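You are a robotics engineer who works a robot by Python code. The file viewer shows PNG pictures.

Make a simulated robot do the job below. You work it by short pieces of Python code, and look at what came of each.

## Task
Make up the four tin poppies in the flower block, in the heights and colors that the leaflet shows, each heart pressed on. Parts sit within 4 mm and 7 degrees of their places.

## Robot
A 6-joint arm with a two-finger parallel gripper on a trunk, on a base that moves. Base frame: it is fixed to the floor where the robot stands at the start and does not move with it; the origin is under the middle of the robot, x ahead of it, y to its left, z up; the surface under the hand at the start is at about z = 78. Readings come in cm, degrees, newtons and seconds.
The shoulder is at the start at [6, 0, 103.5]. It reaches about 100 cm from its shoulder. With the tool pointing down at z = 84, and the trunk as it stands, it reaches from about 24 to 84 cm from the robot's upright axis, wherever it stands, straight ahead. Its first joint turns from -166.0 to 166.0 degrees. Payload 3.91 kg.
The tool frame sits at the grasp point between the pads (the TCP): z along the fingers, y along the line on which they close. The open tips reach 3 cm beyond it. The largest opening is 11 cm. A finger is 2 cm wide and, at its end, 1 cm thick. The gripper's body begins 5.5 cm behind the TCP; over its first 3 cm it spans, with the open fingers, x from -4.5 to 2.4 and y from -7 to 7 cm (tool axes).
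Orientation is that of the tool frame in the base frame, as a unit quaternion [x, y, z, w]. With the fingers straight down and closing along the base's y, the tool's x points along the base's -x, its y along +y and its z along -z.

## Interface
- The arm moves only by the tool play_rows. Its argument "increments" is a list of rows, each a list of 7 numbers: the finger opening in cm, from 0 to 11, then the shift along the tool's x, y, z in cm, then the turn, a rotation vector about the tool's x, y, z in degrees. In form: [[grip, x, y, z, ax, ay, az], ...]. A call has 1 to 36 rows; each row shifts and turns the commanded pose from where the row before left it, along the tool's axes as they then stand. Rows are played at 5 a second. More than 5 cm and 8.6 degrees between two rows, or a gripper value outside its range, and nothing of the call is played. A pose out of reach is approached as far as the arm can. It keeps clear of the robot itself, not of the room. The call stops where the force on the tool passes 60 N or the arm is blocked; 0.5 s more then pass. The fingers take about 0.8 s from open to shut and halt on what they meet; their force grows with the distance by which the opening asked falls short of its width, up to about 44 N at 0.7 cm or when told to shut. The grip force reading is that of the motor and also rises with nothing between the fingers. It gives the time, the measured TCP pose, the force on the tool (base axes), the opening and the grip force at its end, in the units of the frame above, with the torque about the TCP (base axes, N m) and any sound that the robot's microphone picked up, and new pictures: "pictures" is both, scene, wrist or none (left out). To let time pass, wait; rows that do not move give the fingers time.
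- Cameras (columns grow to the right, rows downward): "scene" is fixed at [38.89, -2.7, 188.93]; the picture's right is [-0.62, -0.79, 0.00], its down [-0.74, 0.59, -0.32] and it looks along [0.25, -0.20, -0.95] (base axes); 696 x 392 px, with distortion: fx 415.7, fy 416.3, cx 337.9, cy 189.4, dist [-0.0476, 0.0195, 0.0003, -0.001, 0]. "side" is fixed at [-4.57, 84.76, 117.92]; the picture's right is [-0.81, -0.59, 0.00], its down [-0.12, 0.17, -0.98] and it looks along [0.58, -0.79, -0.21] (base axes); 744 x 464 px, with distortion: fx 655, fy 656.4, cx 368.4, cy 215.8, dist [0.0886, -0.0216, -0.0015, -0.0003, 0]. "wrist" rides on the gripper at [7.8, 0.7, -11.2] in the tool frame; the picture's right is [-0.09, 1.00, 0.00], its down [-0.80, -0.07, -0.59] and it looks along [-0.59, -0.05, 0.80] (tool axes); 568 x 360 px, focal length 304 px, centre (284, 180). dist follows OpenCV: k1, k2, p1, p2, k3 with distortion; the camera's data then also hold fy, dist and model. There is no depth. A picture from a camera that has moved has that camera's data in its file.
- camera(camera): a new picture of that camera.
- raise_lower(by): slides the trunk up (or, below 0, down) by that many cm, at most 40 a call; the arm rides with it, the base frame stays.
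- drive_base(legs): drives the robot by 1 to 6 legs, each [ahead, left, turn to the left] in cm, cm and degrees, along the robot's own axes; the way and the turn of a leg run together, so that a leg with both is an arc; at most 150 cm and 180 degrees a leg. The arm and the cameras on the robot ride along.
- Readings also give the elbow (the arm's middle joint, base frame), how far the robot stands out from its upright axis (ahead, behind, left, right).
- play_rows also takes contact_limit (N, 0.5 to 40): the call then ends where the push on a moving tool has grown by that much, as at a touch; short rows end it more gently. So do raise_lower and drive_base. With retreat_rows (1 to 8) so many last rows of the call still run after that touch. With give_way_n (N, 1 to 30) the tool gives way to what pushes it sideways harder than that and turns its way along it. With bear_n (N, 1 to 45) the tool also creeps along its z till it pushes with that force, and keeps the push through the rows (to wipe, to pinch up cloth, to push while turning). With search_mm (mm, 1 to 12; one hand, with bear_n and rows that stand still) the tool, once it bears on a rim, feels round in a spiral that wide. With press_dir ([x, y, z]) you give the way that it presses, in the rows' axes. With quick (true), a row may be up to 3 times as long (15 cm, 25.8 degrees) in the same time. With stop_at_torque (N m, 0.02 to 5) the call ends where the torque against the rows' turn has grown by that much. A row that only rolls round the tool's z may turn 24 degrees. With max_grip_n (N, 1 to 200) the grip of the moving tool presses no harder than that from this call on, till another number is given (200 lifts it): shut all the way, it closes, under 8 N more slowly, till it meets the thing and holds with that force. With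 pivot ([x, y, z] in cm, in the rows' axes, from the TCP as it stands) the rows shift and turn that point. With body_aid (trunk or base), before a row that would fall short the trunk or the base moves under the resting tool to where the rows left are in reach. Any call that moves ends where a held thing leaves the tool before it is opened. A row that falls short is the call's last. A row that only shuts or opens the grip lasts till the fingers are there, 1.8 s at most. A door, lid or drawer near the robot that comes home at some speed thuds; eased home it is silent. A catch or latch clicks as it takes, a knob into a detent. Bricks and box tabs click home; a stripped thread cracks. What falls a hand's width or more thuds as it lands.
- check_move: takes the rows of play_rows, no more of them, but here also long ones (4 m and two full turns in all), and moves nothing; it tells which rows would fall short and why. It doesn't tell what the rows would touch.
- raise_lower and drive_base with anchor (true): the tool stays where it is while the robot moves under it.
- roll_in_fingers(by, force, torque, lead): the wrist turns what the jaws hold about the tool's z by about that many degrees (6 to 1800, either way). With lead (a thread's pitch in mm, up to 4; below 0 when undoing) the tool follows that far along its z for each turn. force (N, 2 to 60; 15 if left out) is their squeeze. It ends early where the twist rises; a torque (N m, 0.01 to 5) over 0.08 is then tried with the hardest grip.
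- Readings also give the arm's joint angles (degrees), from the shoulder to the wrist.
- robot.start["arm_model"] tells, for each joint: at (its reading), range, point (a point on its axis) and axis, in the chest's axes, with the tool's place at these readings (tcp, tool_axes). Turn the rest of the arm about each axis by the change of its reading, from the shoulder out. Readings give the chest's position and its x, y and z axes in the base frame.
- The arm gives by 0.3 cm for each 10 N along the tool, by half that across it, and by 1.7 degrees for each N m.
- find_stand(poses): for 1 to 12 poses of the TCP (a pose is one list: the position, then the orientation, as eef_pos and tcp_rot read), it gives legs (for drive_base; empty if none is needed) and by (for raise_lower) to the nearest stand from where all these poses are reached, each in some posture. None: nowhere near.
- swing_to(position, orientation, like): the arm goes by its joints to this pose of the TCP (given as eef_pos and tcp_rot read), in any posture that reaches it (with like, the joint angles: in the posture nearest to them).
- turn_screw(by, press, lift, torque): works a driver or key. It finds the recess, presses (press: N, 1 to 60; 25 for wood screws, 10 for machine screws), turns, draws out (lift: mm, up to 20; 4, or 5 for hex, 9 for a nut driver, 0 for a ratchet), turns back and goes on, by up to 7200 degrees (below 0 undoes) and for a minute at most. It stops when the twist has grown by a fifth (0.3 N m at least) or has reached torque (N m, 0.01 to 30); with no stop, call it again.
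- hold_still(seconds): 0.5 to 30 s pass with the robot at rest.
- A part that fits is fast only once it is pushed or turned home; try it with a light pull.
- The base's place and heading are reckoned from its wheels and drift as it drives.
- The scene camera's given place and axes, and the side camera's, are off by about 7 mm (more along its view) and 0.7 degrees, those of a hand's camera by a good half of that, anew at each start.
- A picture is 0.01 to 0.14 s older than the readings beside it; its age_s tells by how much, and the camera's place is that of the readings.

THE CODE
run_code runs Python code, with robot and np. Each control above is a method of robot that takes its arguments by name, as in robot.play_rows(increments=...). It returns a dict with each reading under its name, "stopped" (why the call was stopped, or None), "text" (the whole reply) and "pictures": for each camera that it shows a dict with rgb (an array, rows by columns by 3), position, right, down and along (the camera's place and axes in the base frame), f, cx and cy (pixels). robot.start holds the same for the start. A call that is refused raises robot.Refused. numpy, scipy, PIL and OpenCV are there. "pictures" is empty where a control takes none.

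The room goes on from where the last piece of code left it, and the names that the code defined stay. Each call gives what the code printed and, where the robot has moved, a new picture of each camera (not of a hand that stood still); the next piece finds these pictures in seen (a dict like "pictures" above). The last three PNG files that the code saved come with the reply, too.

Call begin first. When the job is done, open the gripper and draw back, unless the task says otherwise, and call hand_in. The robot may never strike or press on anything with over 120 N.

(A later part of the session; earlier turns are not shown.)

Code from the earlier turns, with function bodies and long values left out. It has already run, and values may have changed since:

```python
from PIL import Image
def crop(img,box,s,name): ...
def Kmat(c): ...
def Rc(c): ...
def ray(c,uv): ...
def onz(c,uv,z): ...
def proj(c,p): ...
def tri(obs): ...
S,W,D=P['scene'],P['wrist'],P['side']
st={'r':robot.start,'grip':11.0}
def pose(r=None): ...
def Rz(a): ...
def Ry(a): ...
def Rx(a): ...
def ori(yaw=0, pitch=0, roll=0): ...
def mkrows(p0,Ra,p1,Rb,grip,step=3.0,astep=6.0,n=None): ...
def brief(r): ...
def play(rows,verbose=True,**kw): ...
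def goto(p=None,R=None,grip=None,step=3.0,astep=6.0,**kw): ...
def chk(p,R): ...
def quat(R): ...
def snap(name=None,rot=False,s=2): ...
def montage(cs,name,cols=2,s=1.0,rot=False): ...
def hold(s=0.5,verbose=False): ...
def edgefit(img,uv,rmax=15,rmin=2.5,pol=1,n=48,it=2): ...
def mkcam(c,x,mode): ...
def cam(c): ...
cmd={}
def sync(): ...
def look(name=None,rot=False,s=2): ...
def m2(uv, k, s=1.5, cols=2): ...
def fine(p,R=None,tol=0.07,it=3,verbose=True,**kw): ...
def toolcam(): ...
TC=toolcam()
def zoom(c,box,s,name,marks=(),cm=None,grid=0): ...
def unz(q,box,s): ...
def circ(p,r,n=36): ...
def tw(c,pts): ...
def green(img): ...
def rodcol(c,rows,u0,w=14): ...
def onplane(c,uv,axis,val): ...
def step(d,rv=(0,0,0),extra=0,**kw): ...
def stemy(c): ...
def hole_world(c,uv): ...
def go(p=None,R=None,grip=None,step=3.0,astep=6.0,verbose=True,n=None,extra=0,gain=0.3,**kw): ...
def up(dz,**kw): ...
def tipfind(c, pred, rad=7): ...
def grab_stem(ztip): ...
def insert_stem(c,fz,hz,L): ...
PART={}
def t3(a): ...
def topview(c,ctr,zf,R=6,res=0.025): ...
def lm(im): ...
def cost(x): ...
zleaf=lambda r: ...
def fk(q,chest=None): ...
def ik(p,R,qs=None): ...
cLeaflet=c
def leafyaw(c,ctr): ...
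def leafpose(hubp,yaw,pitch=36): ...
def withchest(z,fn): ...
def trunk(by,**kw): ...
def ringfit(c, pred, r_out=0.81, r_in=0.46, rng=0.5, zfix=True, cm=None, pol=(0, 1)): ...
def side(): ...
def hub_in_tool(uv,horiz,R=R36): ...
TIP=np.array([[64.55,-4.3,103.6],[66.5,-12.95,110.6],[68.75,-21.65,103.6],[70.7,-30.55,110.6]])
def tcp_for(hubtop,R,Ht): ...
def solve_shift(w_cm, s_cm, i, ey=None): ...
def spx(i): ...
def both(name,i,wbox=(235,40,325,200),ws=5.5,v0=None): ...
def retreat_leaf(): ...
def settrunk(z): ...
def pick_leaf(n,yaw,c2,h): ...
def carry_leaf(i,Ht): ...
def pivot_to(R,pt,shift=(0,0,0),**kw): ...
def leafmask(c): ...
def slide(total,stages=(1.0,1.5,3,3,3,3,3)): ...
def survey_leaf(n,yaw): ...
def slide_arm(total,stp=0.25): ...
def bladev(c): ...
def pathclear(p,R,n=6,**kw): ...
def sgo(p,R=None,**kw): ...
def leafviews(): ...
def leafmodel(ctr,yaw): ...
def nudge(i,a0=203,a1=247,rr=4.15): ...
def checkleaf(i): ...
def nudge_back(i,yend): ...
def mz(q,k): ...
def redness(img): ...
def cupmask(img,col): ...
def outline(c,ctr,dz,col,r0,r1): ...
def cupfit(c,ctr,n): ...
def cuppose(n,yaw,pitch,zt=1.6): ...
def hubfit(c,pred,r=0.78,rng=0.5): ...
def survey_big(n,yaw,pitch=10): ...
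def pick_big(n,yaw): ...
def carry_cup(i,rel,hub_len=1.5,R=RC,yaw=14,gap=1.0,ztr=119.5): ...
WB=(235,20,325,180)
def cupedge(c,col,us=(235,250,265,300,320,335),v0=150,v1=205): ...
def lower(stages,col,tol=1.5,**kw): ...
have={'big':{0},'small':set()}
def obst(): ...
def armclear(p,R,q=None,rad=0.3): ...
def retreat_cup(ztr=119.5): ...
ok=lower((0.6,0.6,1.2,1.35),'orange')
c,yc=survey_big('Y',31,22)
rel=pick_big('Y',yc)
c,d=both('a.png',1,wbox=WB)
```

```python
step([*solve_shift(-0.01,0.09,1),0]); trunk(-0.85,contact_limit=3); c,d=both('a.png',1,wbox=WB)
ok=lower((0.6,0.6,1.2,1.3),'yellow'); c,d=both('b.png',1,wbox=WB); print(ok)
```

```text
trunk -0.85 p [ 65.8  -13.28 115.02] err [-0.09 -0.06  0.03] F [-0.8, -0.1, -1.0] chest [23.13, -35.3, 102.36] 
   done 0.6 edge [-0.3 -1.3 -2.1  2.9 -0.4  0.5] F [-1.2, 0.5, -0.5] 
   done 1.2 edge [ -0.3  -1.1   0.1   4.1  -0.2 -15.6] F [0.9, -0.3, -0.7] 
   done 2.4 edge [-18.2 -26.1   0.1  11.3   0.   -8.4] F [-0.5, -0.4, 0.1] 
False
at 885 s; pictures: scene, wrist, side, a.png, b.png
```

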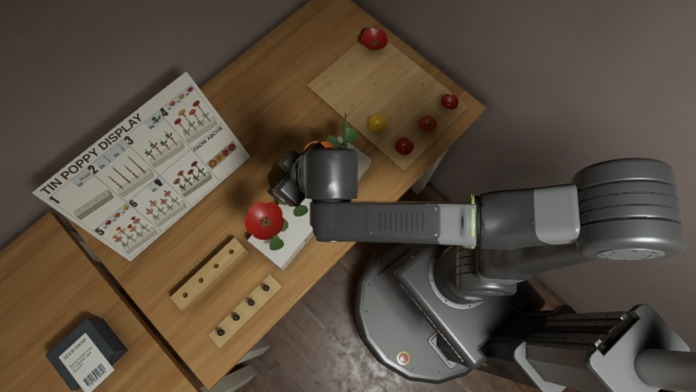

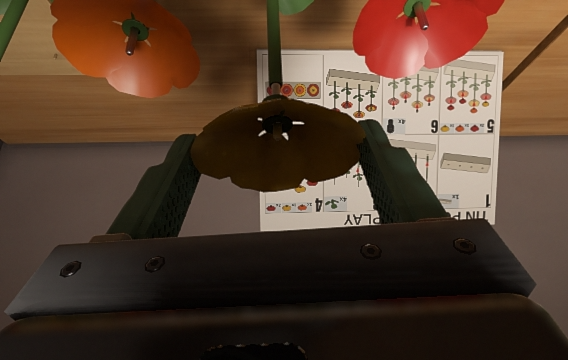

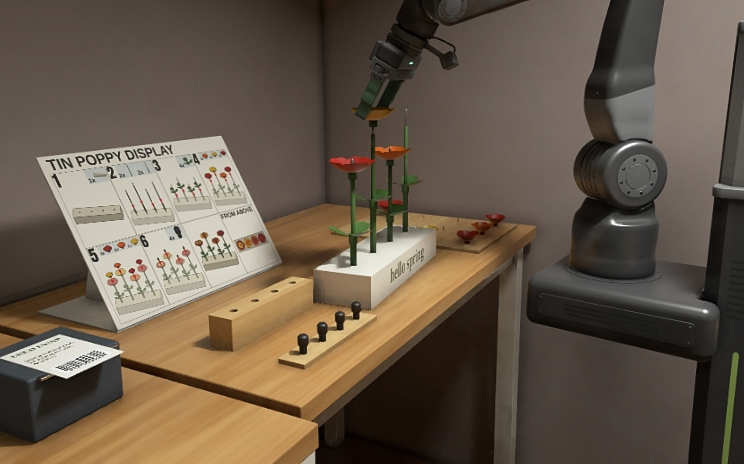

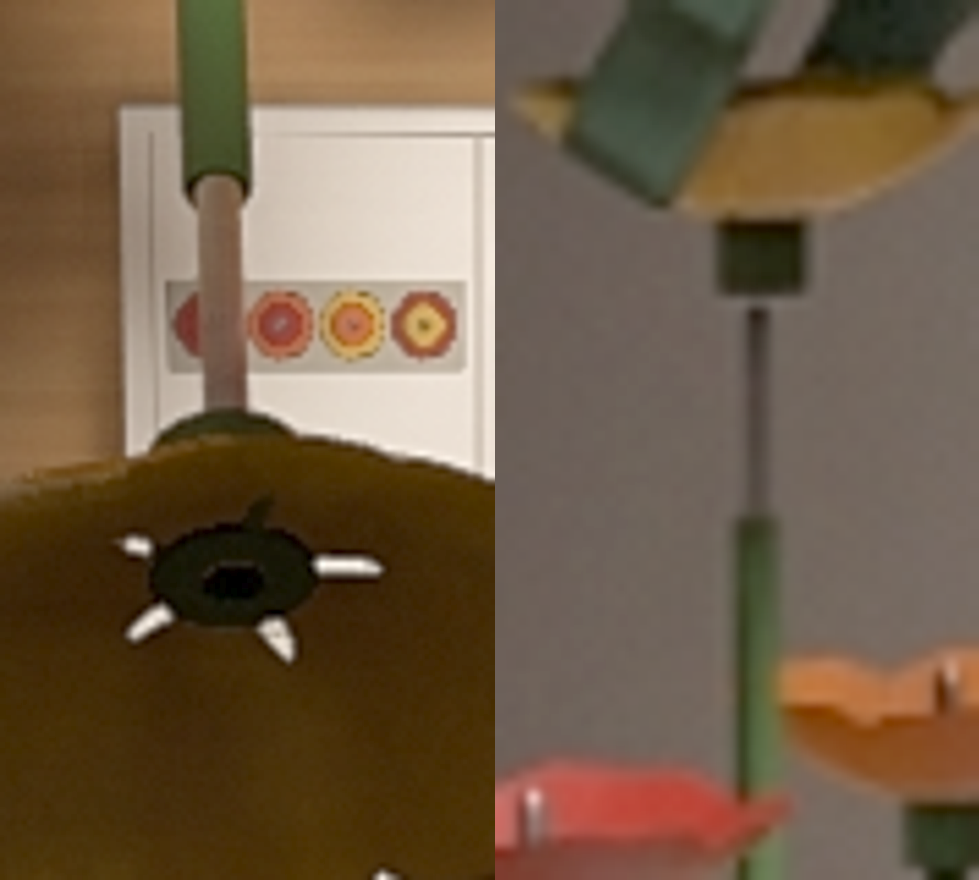

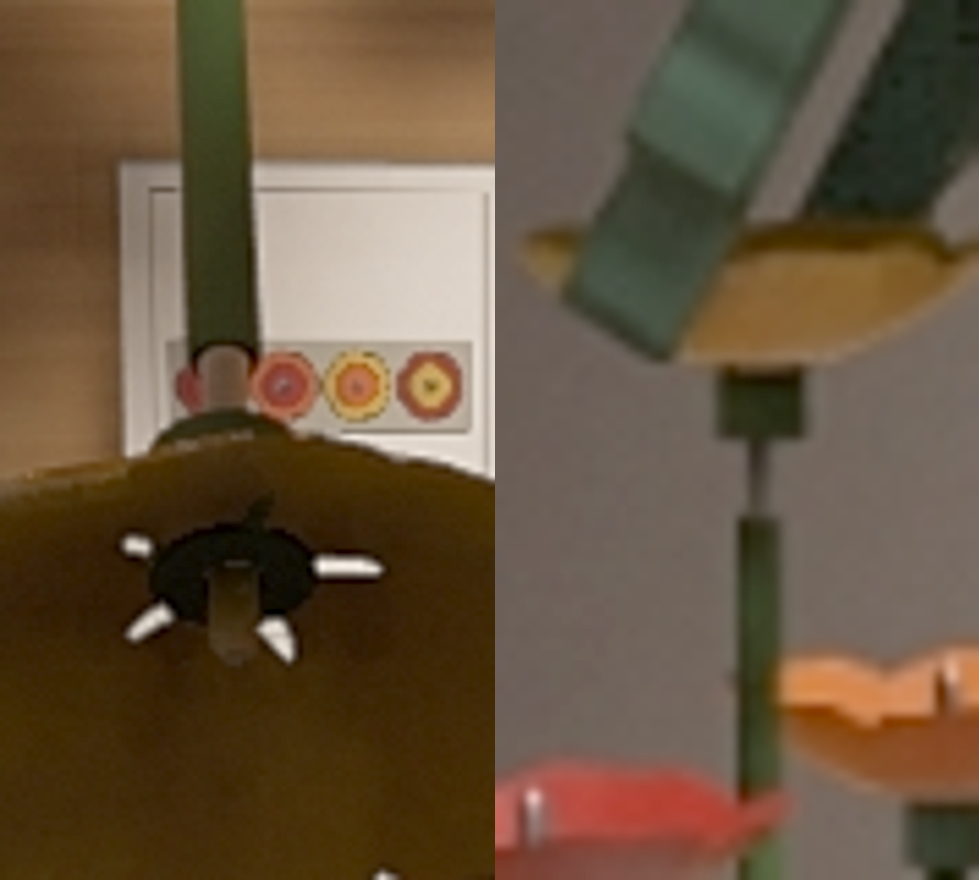

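```python
trunk(-1.25,contact_limit=3); go(grip=9.0,extra=3); c,d=both('b.png',1,wbox=WB); have['big'].add(1); retreat_cup()
sgo([74,-54,119.5],ori(10,25,0),verbose=False); sgo([82,-58,108],ori(9,25,0),verbose=False); settrunk(94)
c,yc=survey_big('R1',9,15)
assert abs(yc-9)<10
rel=pick_big('R1',yc)
```

```text
trunk -1.25 p [ 65.85 -13.33 111.34] err [-0.04 -0.11  0.  ] F [0.0, 0.6, -0.1] chest [23.03, -35.24, 98.98] 
t888 p [ 65.86 -13.28 111.32] err [-0.03 -0.06 -0.02] [-0.05 -0.06 -0.02] F [-0.1  0.7 -0.1] op 9.01 0.2  
trunk -5.0 p [ 81.8  -57.97 103.06] err [-0.16  0.01  0.08] F [0.7, -0.2, -0.2] chest [23.13, -35.43, 93.83] 
R1 [ 97.05 -63.29  80.25] 0.102 [ 97.12 -63.32  80.25] yaw 8.645814315493297 4.159247503448838 0.030019061021590243
lat 0.24660901132879653 0.14541548259985737 [ 96.96 -63.03  80.25]
t906 p [ 96.15 -63.51  83.46] err [-0.09 -0.25  0.02] [-0.24  0.1   0.11] F [-0.3  0.2 -0.3] op 8.94 0.1  
t909 p [ 96.1  -63.38  83.23] err [-0.11 -0.04 -0.21] [-0.21 -0.01 -0.  ] F [0.4 0.1 0.3] op 8.15 9.0  
rel [ 0.93 -0.09 -3.09]
t911 p [ 96.25 -63.44  84.31] err [ 0.04 -0.1  -0.13] [-0.33  0.09 -0.03] F [ 0.6 -0.8 -0.1] op 8.15 10.0  
t913 p [ 96.16 -63.36  87.44] err [-0.05 -0.02 -0.  ] [-0.33  0.09 -0.03] F [ 0.1  0.1 -0.4] op 8.15 9.9
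at 913 s; pictures: scene, wrist, side, b.png, a.png
```

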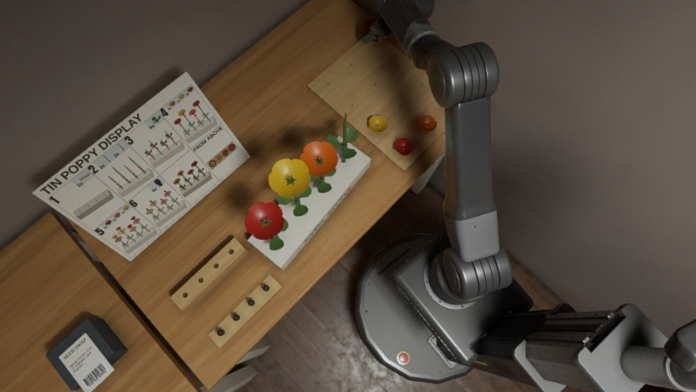

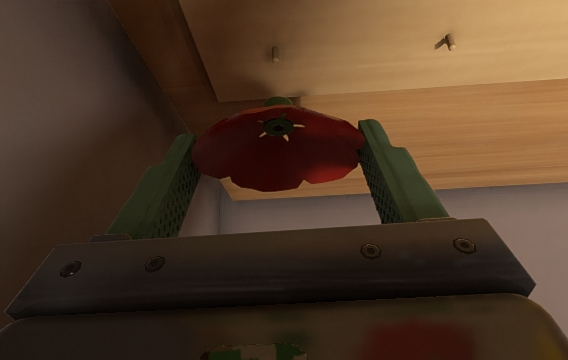

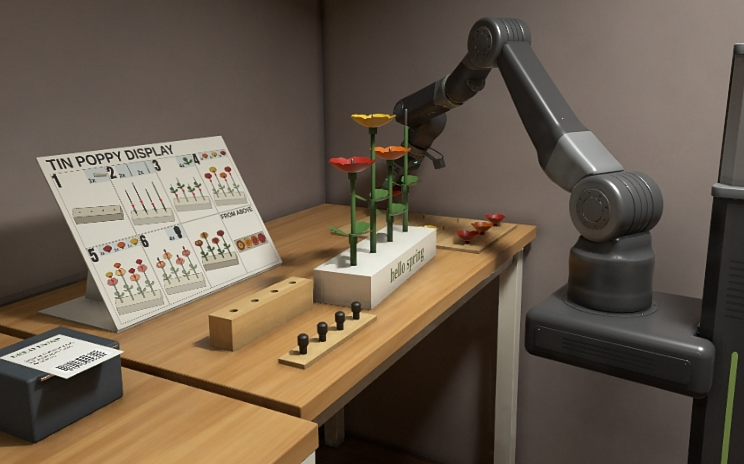

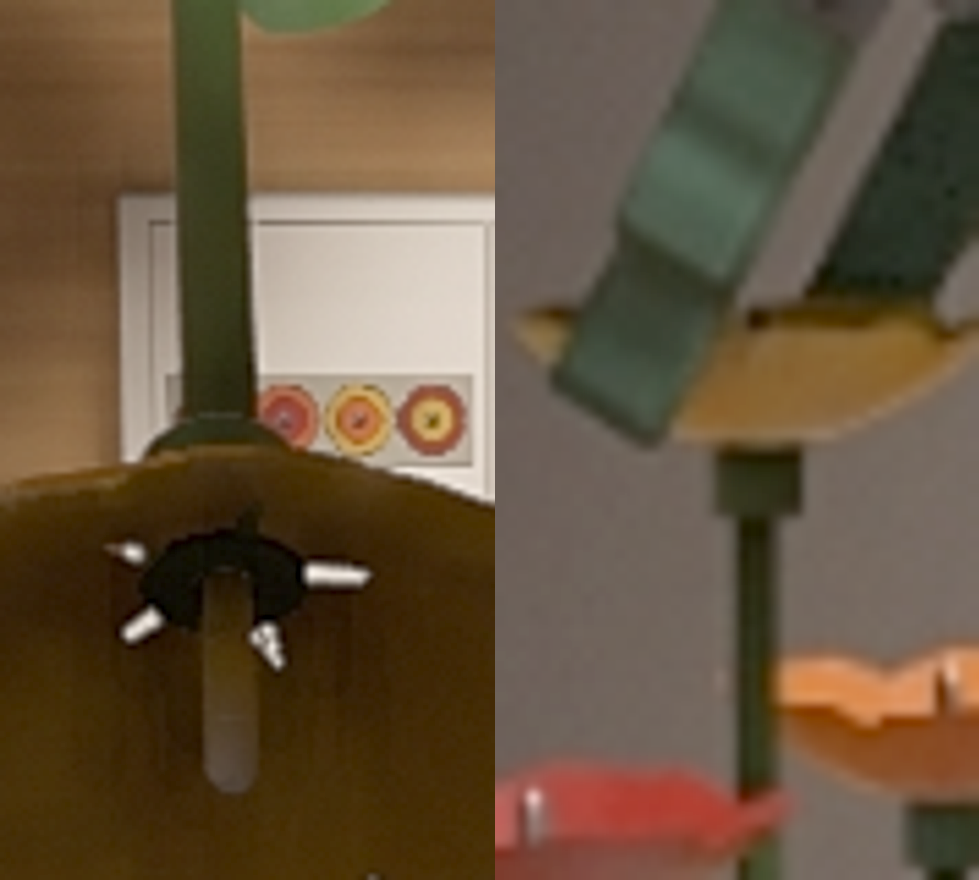

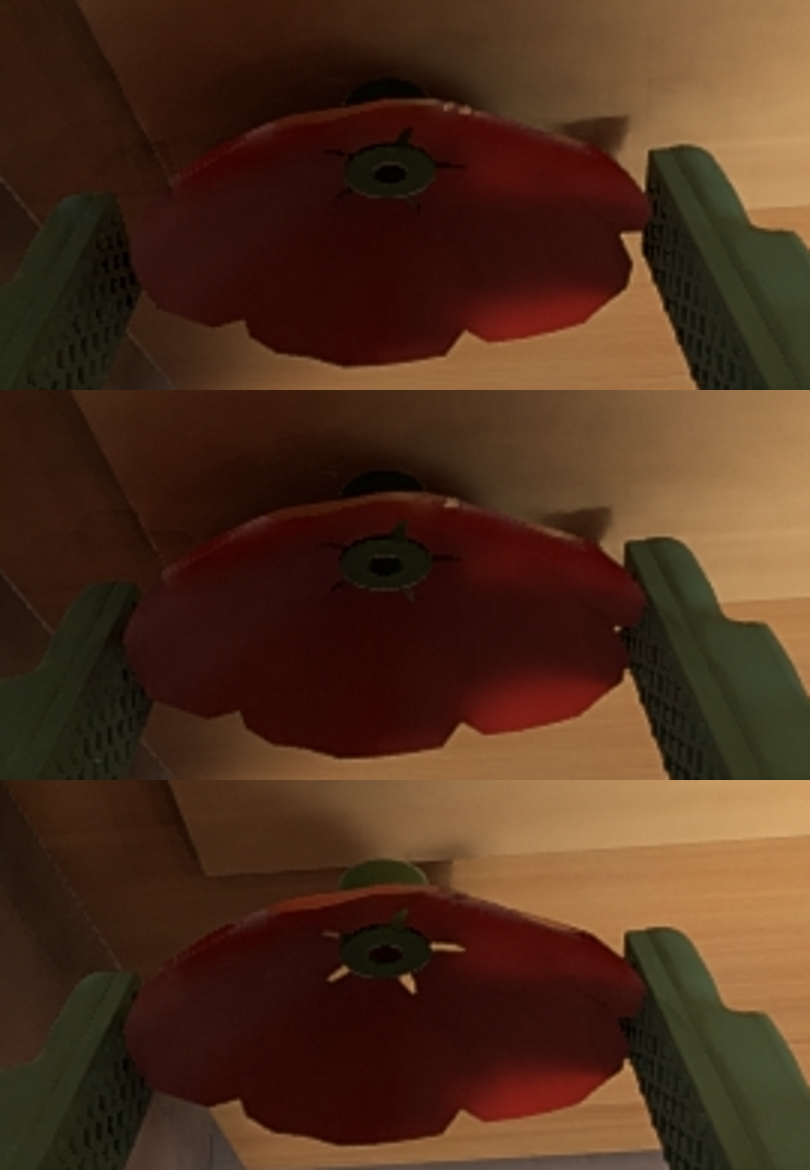

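```python
sgo([90,-60,97],verbose=False)
carry_cup(3,rel,R=ori(14,30.5,0)); c,d=both('a.png',3,wbox=WB)
```

```text
trunk 9.7 p [ 90.09 -60.08 114.64] err [ 0.06 -0.01 -0.03] F [-0.2, 0.2, 0.3] chest [23.17, -35.54, 103.49] 
(array([-17.,   2.,   0., 102.,  -2.,  46.,   3.]), np.float64(0.0), {'fore': 21.1, 'wr': 20.4, 'w2': 13.9, 'body': 10.3, 'back': 13.3, 'cam': 14.3})
t926 p [ 70.15 -30.58 115.82] err [ 0.07  0.01 -0.07] [ 0.03  0.13 -0.18] F [-0.1  0.3  0.6] op 8.15 10.0
at 926 s; pictures: scene, wrist, side, a.png
```

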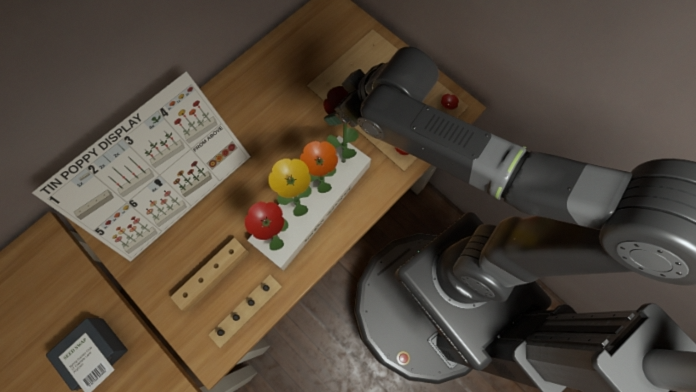

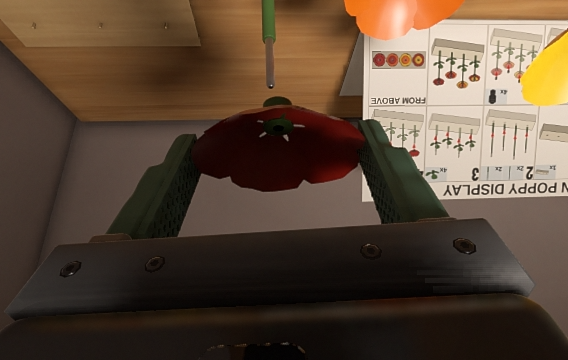

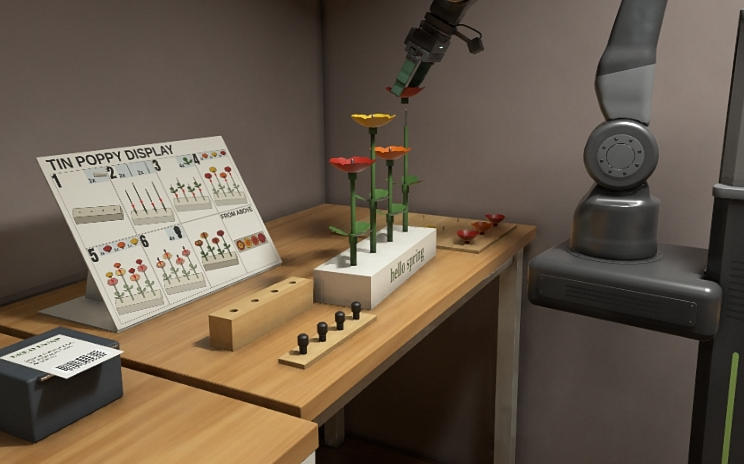

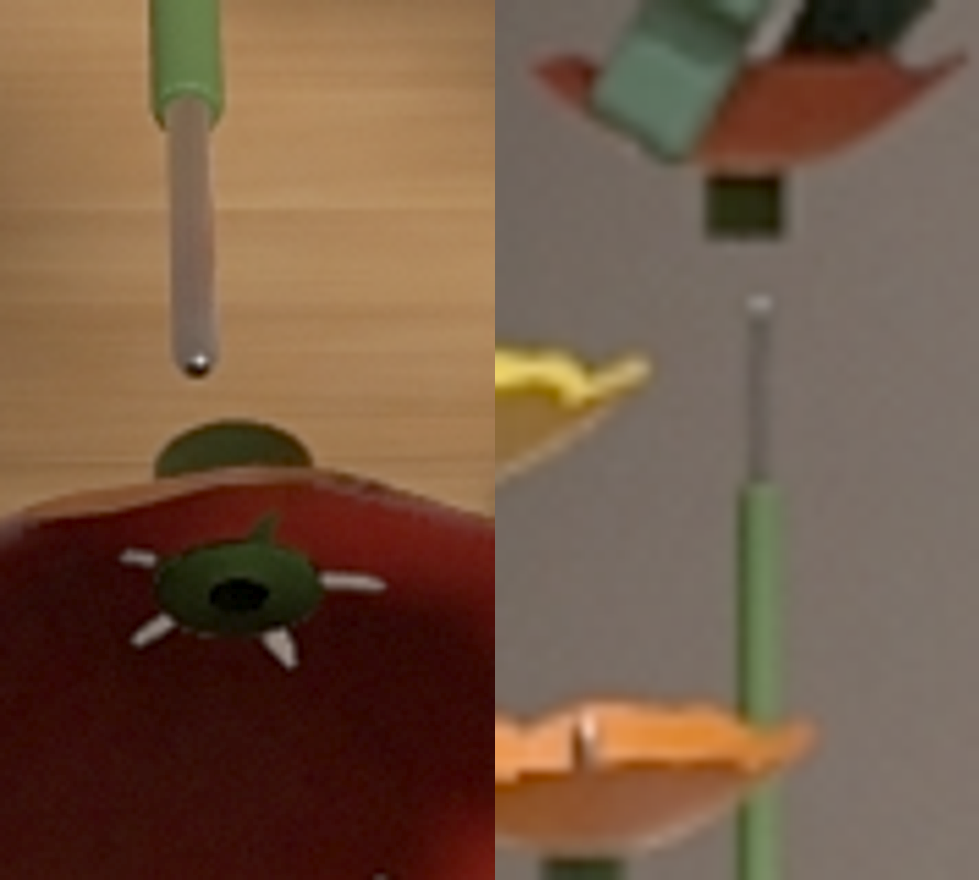

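```python
step([*solve_shift(-0.365,0.28,3),0]); trunk(-0.8,contact_limit=3); c,d=both('a.png',3,wbox=WB)
```

```text
trunk -0.8 p [ 70.   -30.97 115.06] err [-0.03  0.01 -0.01] F [0.6, 0.2, 0.0] chest [23.0, -35.42, 102.69]
at 928 s; pictures: scene, wrist, side, a.png
```

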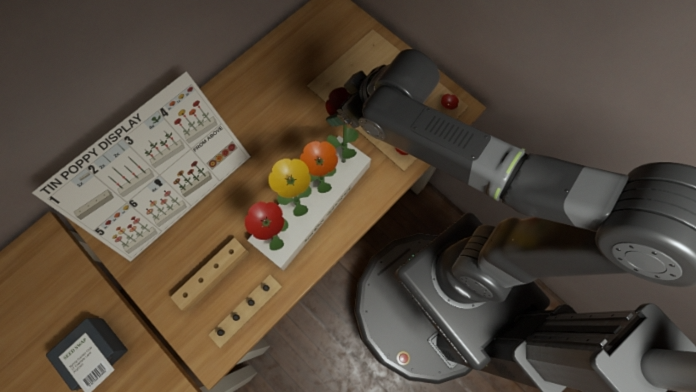

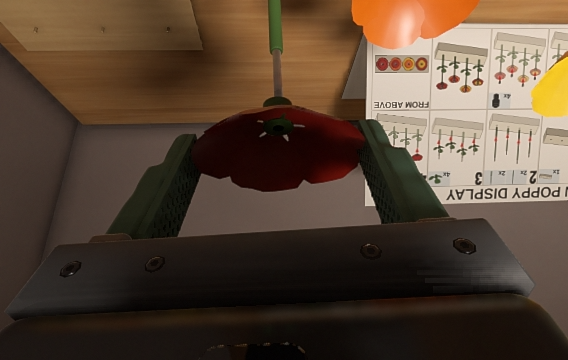

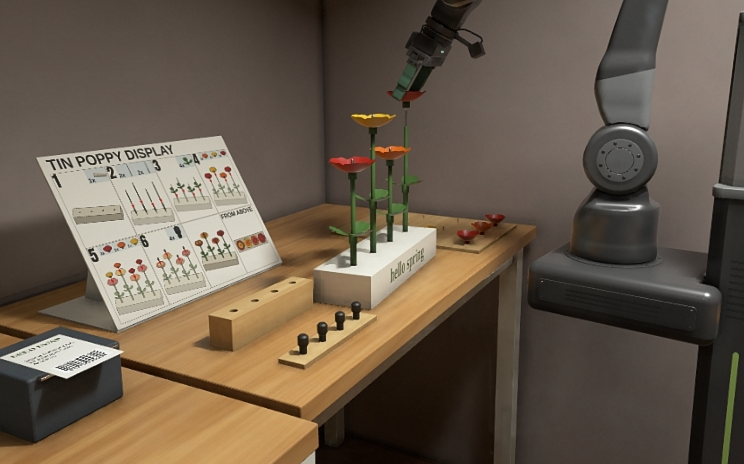

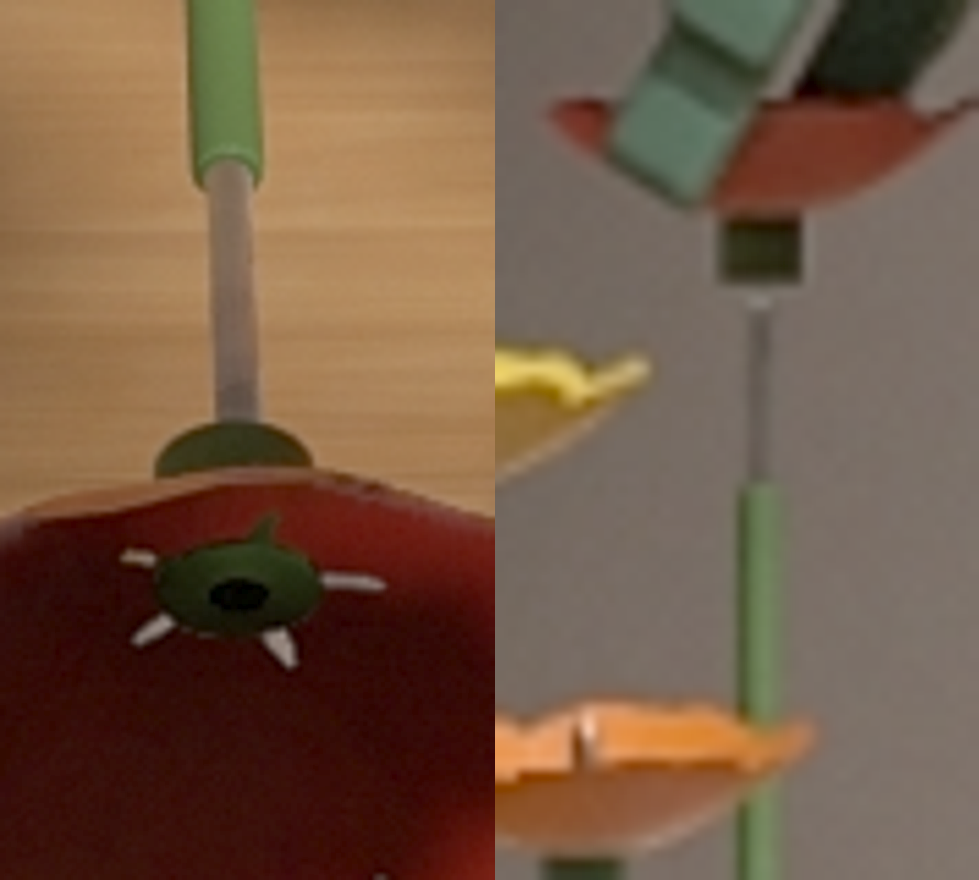

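```python
step([*solve_shift(0.04,-0.03,3),0])
ok=lower((0.6,0.6,1.2,1.3),'red'); print(ok)
if ok:
    go(grip=9.0,extra=3); c,d=both('b.png',3,wbox=WB); have['big'].add(3); retreat_cup()
def smallpose(n,yaw,pitch,zt=1.9):
    R=ori(yaw,pitch,0); return PART[n]+[0,0,1.45]-R[:,2]*zt,R
for n in ('y','r2','o','r1'):
  for k in (-1,0,1):
    yaw=PART[n+'_pet']+90*k
    for pitch in (0,20):
      for ch in (95,110):
        p,R=smallpose(n,yaw,pitch); a=withchest(ch,lambda:armclear(p,R,[20,50,0,90,0,40,-yaw])); print(n,round(yaw),pitch,ch,a[0],a[1],min(a[2],key=a[2].get),min(a[2].values()))
crop(np.rot90(cLeaflet['rgb'],2).copy(),(318,218,452,270),12,'a.png')
```

```text
done 0.6 edge [-0.3  0.   0.   0.6  0.   0.1] F [1.2, -0.2, 0.7] 
   done 1.2 edge [-0.1  0.2 -0.3  0.   0.1 -0.1] F [-0.2, -0.2, -0.7] 
   done 2.4 edge [-0.2  0.   0.4 -0.1  0.3  0.9] F [0.5, -0.8, 0.0] 
   done 3.7 edge [-0.3  0.5  0.4 -0.1  0.   1.6] F [0.3, -0.7, -0.3] 
True
t937 p [ 70.   -30.96 111.15] err [-0.03 -0.02 -0.22] [ 0.03  0.13 -0.18] F [-0.5  0.2  0.3] op 9.01 0.0  
y -80 0 95 [ 5. 39.  0. 94.  0. 48. 75.] 0.0 fore -0.8
y -80 0 110 [ 5. 57.  0. 94.  0. 29. 75.] 0.0 fore -0.8
y -80 20 95 [ -3.  39.   0. 103. -32.  40. 108.] 0.0 fore -2.6
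y -80 20 110 [ -0.  58.   0. 106. -60.  23. 137.] 0.0 fore -2.0
y 10 0 95 [  5.  39.   0.  94.   0.  48. -15.] 0.0 fore -0.8
y 10 0 110 [  5.  57.   0.  94.   0.  29. -15.] 0.0 fore -0.8
y 10 20 95 [  8.  34.   0. 104.  15.  24. -31.] 0.0 fore 2.5
y 10 20 110 [ 11.  55.   0.  99.  44.  10. -63.] 0.0 fore 3.1
y 100 0 95 [   5.   39.    0.   94.    0.   48. -105.] 0.0 fore -0.8
y 100 0 110 [   5.   57.    0.   94.    0.   29. -105.] 0.0 fore -0.8
y 100 20 95 [  14.   43.    0.   84.   21.   63. -125.] 0.0 fore 5.8
y 100 20 110 [  14.   60.    0.   84.   25.   48. -133.] 0.0 fore 7.2
r2 -118 0 95 [  9.  31.   0. 109.   0.  40. 109.] 0.0 cam 2.2
r2 -118 0 110 [  9.  53.   0. 110.   0.  17. 109.] 0.0 cam 2.2
r2 -118 20 95 [ -1.  35.   0. 110. -24.  48. 137.] 0.0 cam -0.1
r2 -118 20 110 [  1.  57.   0. 112. -42.  27. 158.] 0.0 cam -0.1
r2 -28 0 95 [  9.  31.   0. 109.   0.  40.  19.] 0.0 fore 3.9
r2 -28 0 110 [  9.  53.   0. 110.   0.  17.  19.] 0.0 fore 2.9
r2 -28 20 95 [ 10.  28.   0. 130. -59.   7.  76.] 0.01 body 7.2
r2 -28 20 110 [  8.  53.   0. 114.  47.  -9. -28.] 0.01 fore 3.7
r2 62 0 95 [  9.  31.   0. 109.   0.  40. -71.] 0.0 fore 3.9
r2 62 0 110 [  9.  53.   0. 110.   0.  17. -71.] 0.0 fore 2.9
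r2 62 20 95 [  21.   31.    0.  106.   29.   45. -105.] 0.0 fore 10.6
r2 62 20 110 [  23.   54.    0.  103.   45.   29. -126.] 0.0 fore 11.7
o -57 0 95 [ 22.  36.   0. 100.   0.  45.  35.] 0.0 fore 10.8
o -57 0 110 [ 22.  55.   0. 101.   0.  24.  35.] 0.0 fore 10.9
o -57 20 95 [ 18.  32.   0. 118. -42.  19.  78.] 0.0 fore 9.6
o -57 20 110 [ 31.  53.   0. 103. 122. -10. -97.] 0.01 cam 11.0
o 33 0 95 [ 22.  36.   0. 100.   0.  45. -55.] 0.0 fore 10.7
o 33 0 110 [ 22.  55.   0. 101.   0.  24. -55.] 0.0 fore 10.9
o 33 20 95 [ 32.  34.   0. 100.  29.  41. -87.] 0.0 fore 17.2
o 33 20 110 [  34.   55.    0.   98.   45.   26. -108.] 0.0 body 17.6
o 123 0 95 [  22.   36.    0.  100.    0.   45. -145.] 0.0 fore 10.7
o 123 0 110 [  22.   55.    0.  101.    0.   24. -145.] 0.0 fore 10.8
o 123 20 95 [  27.   43.    0.   86.   10.   69. -156.] 0.0 fore 14.5
o 123 20 110 [  27.   60.    0.   86.   12.   52. -159.] 0.0 fore 15.9
r1 -97 0 95 [32. 42.  0. 88. -0. 51. 65.] 0.0 fore 17.8
r1 -97 0 110 [32. 59.  0. 88. -0. 33. 65.] 0.0 fore 19.1
r1 -97 20 95 [ 25.  40.   0. 100. -32.  38.  97.] 0.0 fore 12.6
r1 -97 20 110 [ 28.  59.   0. 103. -61.  22. 127.] 0.0 fore 14.6
r1 -7 0 95 [ 32.  42.   0.  88.  -0.  51. -25.] 0.0 fore 17.8
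r1 -7 0 110 [ 32.  59.   0.  88.  -0.  33. -25.] 0.0 fore 19.1
r1 -7 20 95 [ 37.  37.   0.  96.  19.  31. -45.] 0.0 fore 20.3
r1 -7 20 110 [ 38.  56.   0.  93.  38.  17. -67.] 0.0 fore 22.8
r1 83 0 95 [  32.   42.    0.   88.   -0.   51. -115.] 0.0 fore 17.7
r1 83 0 110 [  32.   59.    0.   88.   -0.   33. -115.] 0.0 fore 19.1
r1 83 20 95 [  40.   47.    0.   77.   18.   69. -131.] 0.0 fore 22.9
r1 83 20 110 [  40.   63.    0.   76.   21.   54. -137.] 0.0 fore 25.5
at 940 s; pictures: scene, wrist, side, b.png, a.png
```

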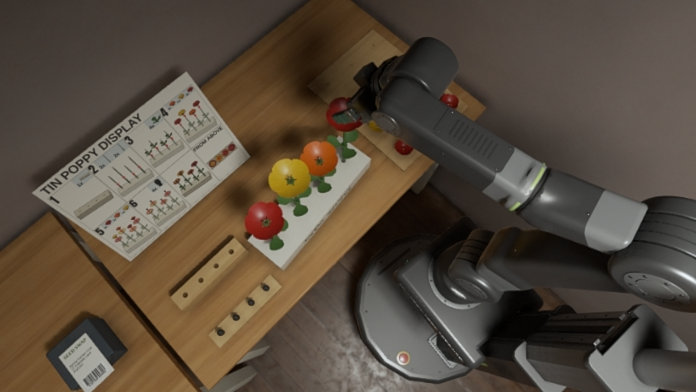

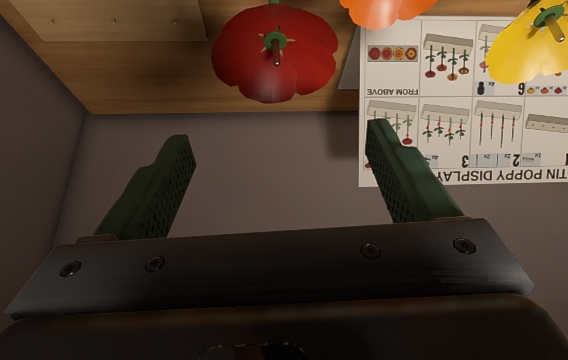

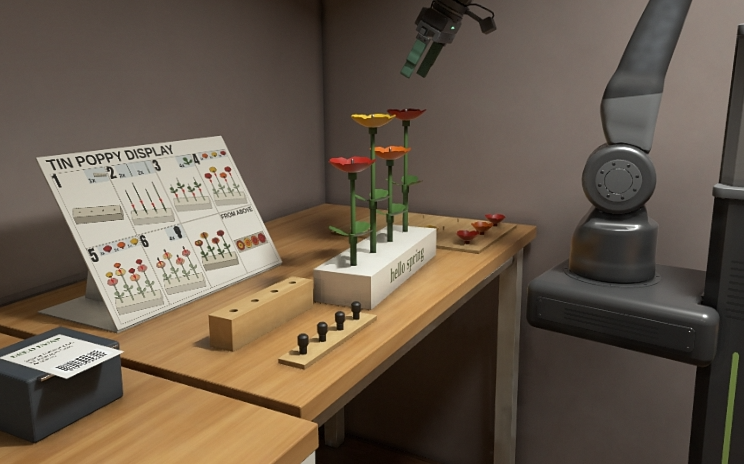

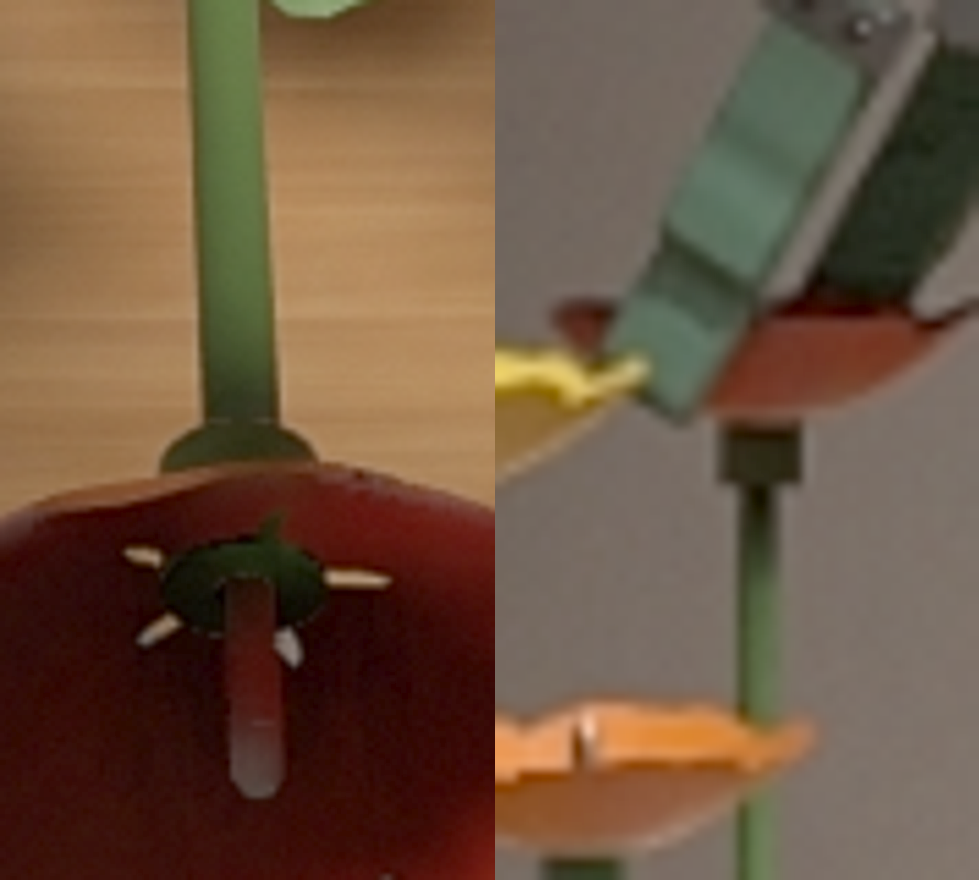

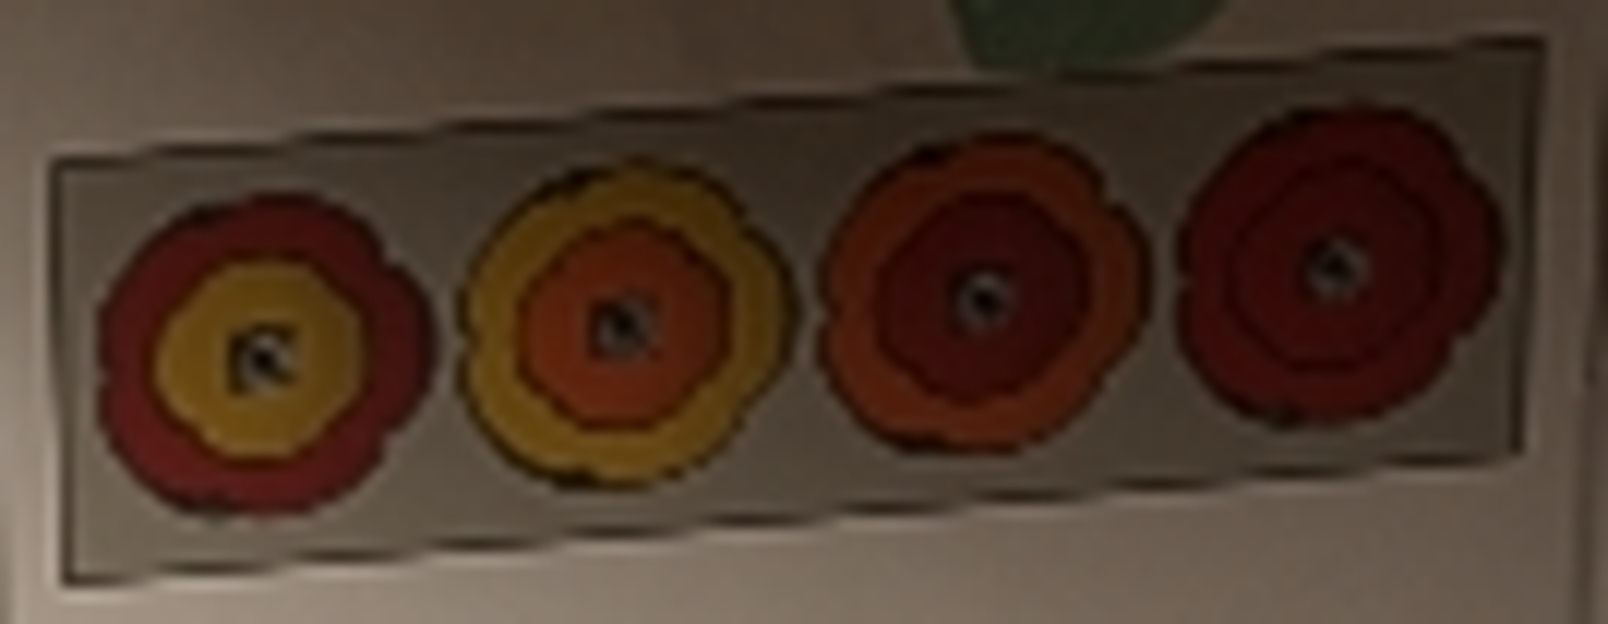

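```python
TIP[:,:2]=[[64.56,-4.29],[66.63,-13.1],[69.03,-21.6],[70.92,-30.8]]
def survey_small(n,yaw,pitch=15):
    Rv=ori(yaw,pitch,0); pv=PART[n]+[0,0,8.5]-Rz(yaw)[:,0]*0.5
    sgo(pv+[0,0,6],Rv,grip=6.2,verbose=False); sgo(pv,Rv,verbose=False)
    c=look(); ctr,pet,r0,e=cupfit(c,PART[n],n); y=pet+90*round((yaw-pet)/90); print(n,ctr,'yaw',y,r0,e)
    PART[n]=ctr; zoom(c,(200,20,360,160),4,'b.png',[circ(ctr+[0,0,1.45],2.66),circ(ctr,0.3),[ctr+[0,0,1.45]+Rz(y+90*k)[:,0]*2.66 for k in range(4)]]); return c,y
def pick_small(n,yaw,pitch):
    ex,ey=Rz(yaw)[:,0],Rz(yaw)[:,1]; p,R=smallpose(n,yaw,pitch,1.8)
    sgo(p+[0,0,1.8],R,verbose=False); c2=look(); h,_,r0,e=cupfit(c2,PART[n],n); lat=(h-c2['tp'])@ey; print('lat',lat,r0,e,h)
    assert abs(lat)<0.4; step(ey*lat)
    r=go([*cmd['p'][:2],p[2]],step=0.3,contact_limit=3); assert not r['stopped']
    c1=look(); go(grip=0,extra=4,max_grip_n=8); hold(0.6); cg=look()
    rel=(PART[n]-(cg['tp']+cmd['p'])/2)@Rz(yaw); rel[1]=0; print('rel',rel)
    r=up(1.0,step=0.2,contact_limit=5); assert not r['stopped']; r=up(3,step=0.5,contact_limit=4); assert not r['stopped']
    c=look(); Image.fromarray(np.hstack([zoom(x,(190,80,370,210),3,None) for x in (c1,cg,c)])).save('a.png')
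    return rel
sgo([70,-54,119.5],ori(30,20,0),verbose=False); sgo([72,-56,105],ori(100,15,0),verbose=False)
print(st['r']['chest position'])
PART['y']=np.array([74.6,-45.8,79.95])
c,yc=survey_small('y',100)
```

```text
[23.16, -35.38, 99.22]
y [ 74.53 -45.84  79.95] yaw 99.48058828400038 2.6543460786648887 0.026719648207673252
at 949 s; pictures: scene, wrist, side, b.png
```

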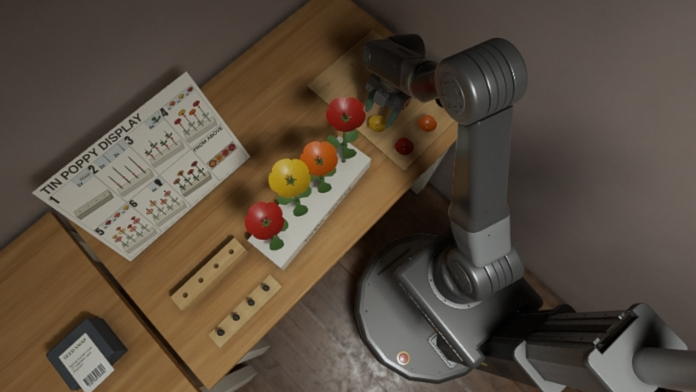

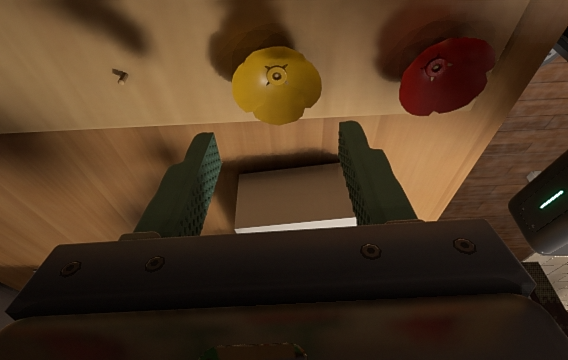

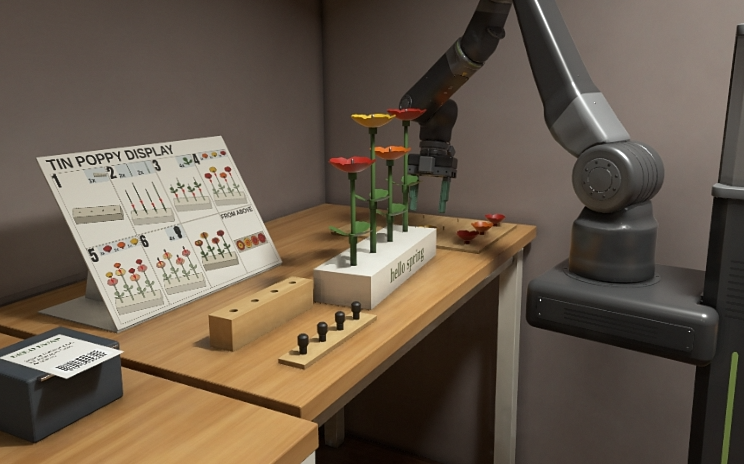

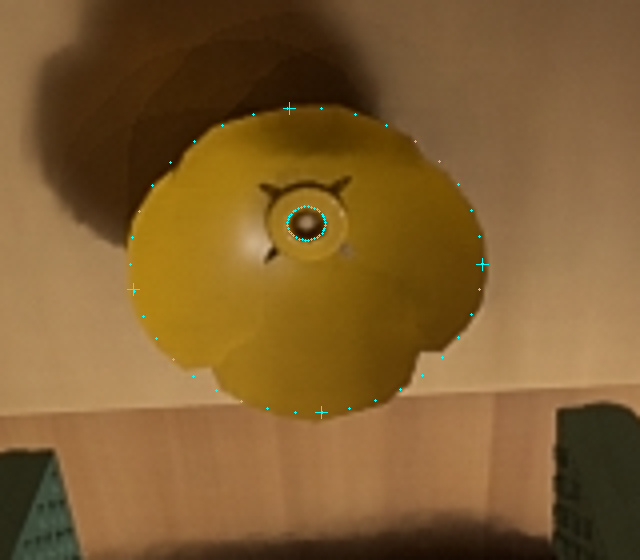

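```python
rel=pick_small('y',yc,15)
```

```text
lat -0.1440101933312708 2.6627233650108324 0.029646361926361164 [ 74.57 -45.95  79.95]
t954 p [ 74.66 -46.43  83.11] err [-0.07 -0.17 -0.03] [-0.07 -0.02 -0.07] F [-1.  -0.3 -0.2] op 6.25 0.2  
t957 p [ 74.7  -46.38  83.32] err [-0.03 -0.12  0.18] [-0.09  0.14 -0.05] F [ 0.3  0.1 -0.7] op 5.35 8.8  
rel [ 0.5   0.   -3.28]
t959 p [ 74.55 -46.46  84.24] err [-0.18 -0.2   0.1 ] [-0.09  0.14 -0.05] F [ 0.8 -0.2  0.8] op 5.35 8.9  
t961 p [ 74.73 -46.43  87.13] err [-0.   -0.17 -0.01] [-0.09  0.14 -0.05] F [-1.1 -0.4  0.6] op 5.35 8.9
at 962 s; pictures: scene, wrist, side, a.png
```

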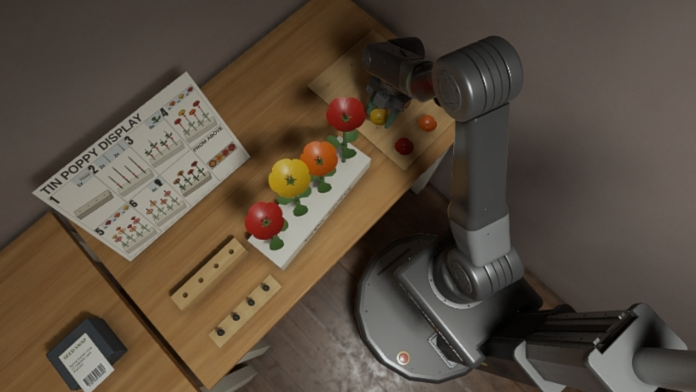

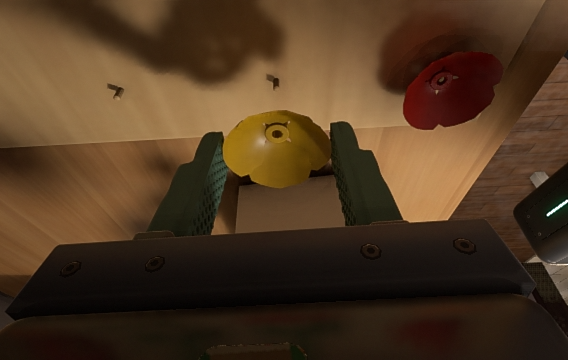

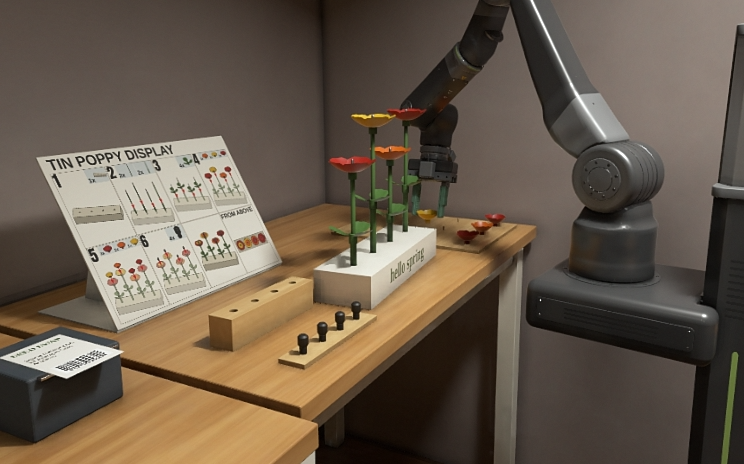

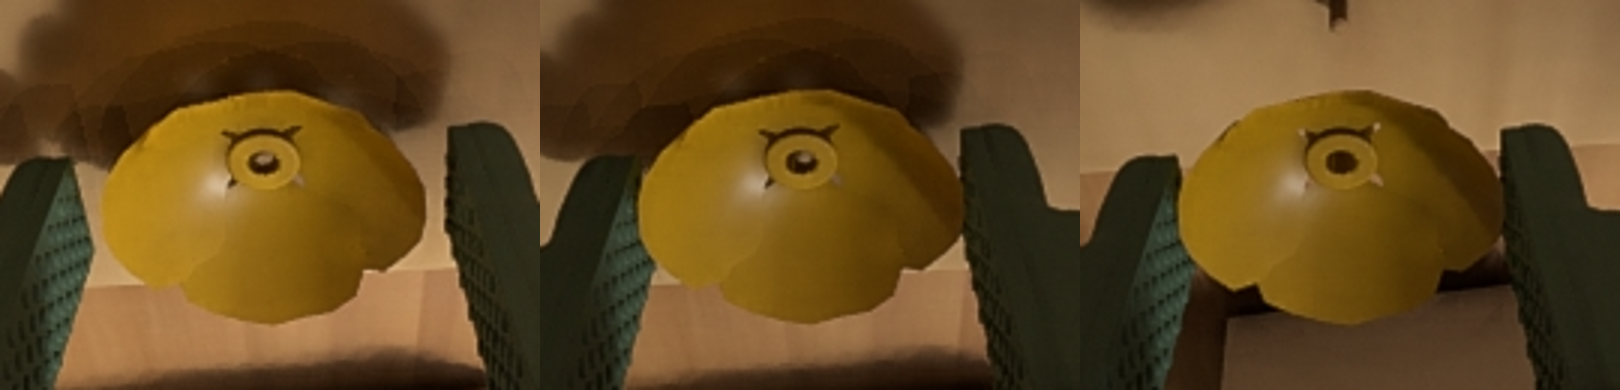

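```python
def held_point(uv,pitch,relz):
    o_,v_=ray(TC,uv); R=ori(0,pitch,0); t=(relz-(R@o_)[2])/(R@v_)[2]; return o_+t*v_
Ht=held_point(unz((1338-1080,161),(190,80),3),15,rel[2]); print(Ht,ori(0,15,0)@Ht); rel=ori(0,15,0)@Ht
def both2(name,i,Ht,Rn,wbox=(235,20,325,180),ws=5.5,z0=1.2,dv=0):
    c=look(); d=side(); u=proj(D,TIP[i])+[3.5,1+dv]
    sb=(int(u[0])-22,int(u[1])-35,int(u[0])+22,int(u[1])+45)
    dn=Rn.T@np.array([0,0,-1.]); pts=np.array([Ht+dn*z for z in np.r_[0,np.arange(z0,z0+8,0.5)]])
    a=zoom(c,wbox,ws,None,[proj(TC,pts)]); b=zoom(d,sb,11,None); H=max(len(a),len(b)); pad=lambda x: np.pad(x,((0,H-len(x)),(0,0),(0,0)))
    im=np.hstack([pad(a),pad(b)]); im=(255*(im/255.)**0.7).astype(np.uint8); Image.fromarray(im).save(name); return c,d
def pin_off(q,Ht,Rn,wbox=(235,20,325,180),ws=5.5):
    # lateral offset (along tool y) of a clicked pin point from the held part's axis, and its depth below Ht
    o_,v_=ray(TC,unz(q,wbox,ws)); yaw_ex=np.cross(Rn[:,1],[0,0,1.]); n=Rn.T@yaw_ex; t=((Ht-o_)@n)/(v_@n); p=o_+t*v_-Ht
    return p[1],-(Rn@p)[2]
RS=ori(14,15,0)
sgo(cmd['p']+[0,-5,6],verbose=False)
carry_cup(0,rel,hub_len=1.2,R=RS,gap=2.0); c,d=both2('a.png',0,Ht,RS)
```

```text
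[ 0.23 -0.06  3.33] [ 0.64 -0.06 -3.28]
trunk 4.3 p [ 74.95 -51.64 105.57] err [ 0.17 -0.22  0.04] F [-0.4, -0.3, -0.6] chest [23.29, -35.45, 103.3] 
(array([-54.,  19.,   0.,  92., -11.,  58.,  45.]), np.float64(0.0), {'fore': 17.3, 'wr': 15.4, 'w2': 9.3, 'body': 4.3, 'back': 7.3, 'cam': 9.4})
t979 p [ 64.04  -4.4  109.57] err [ 0.11 -0.01 -0.21] [-0.25  0.15  0.11] F [1.2 0.5 0.3] op 5.35 9.1
at 980 s; pictures: scene, wrist, side, a.png
```

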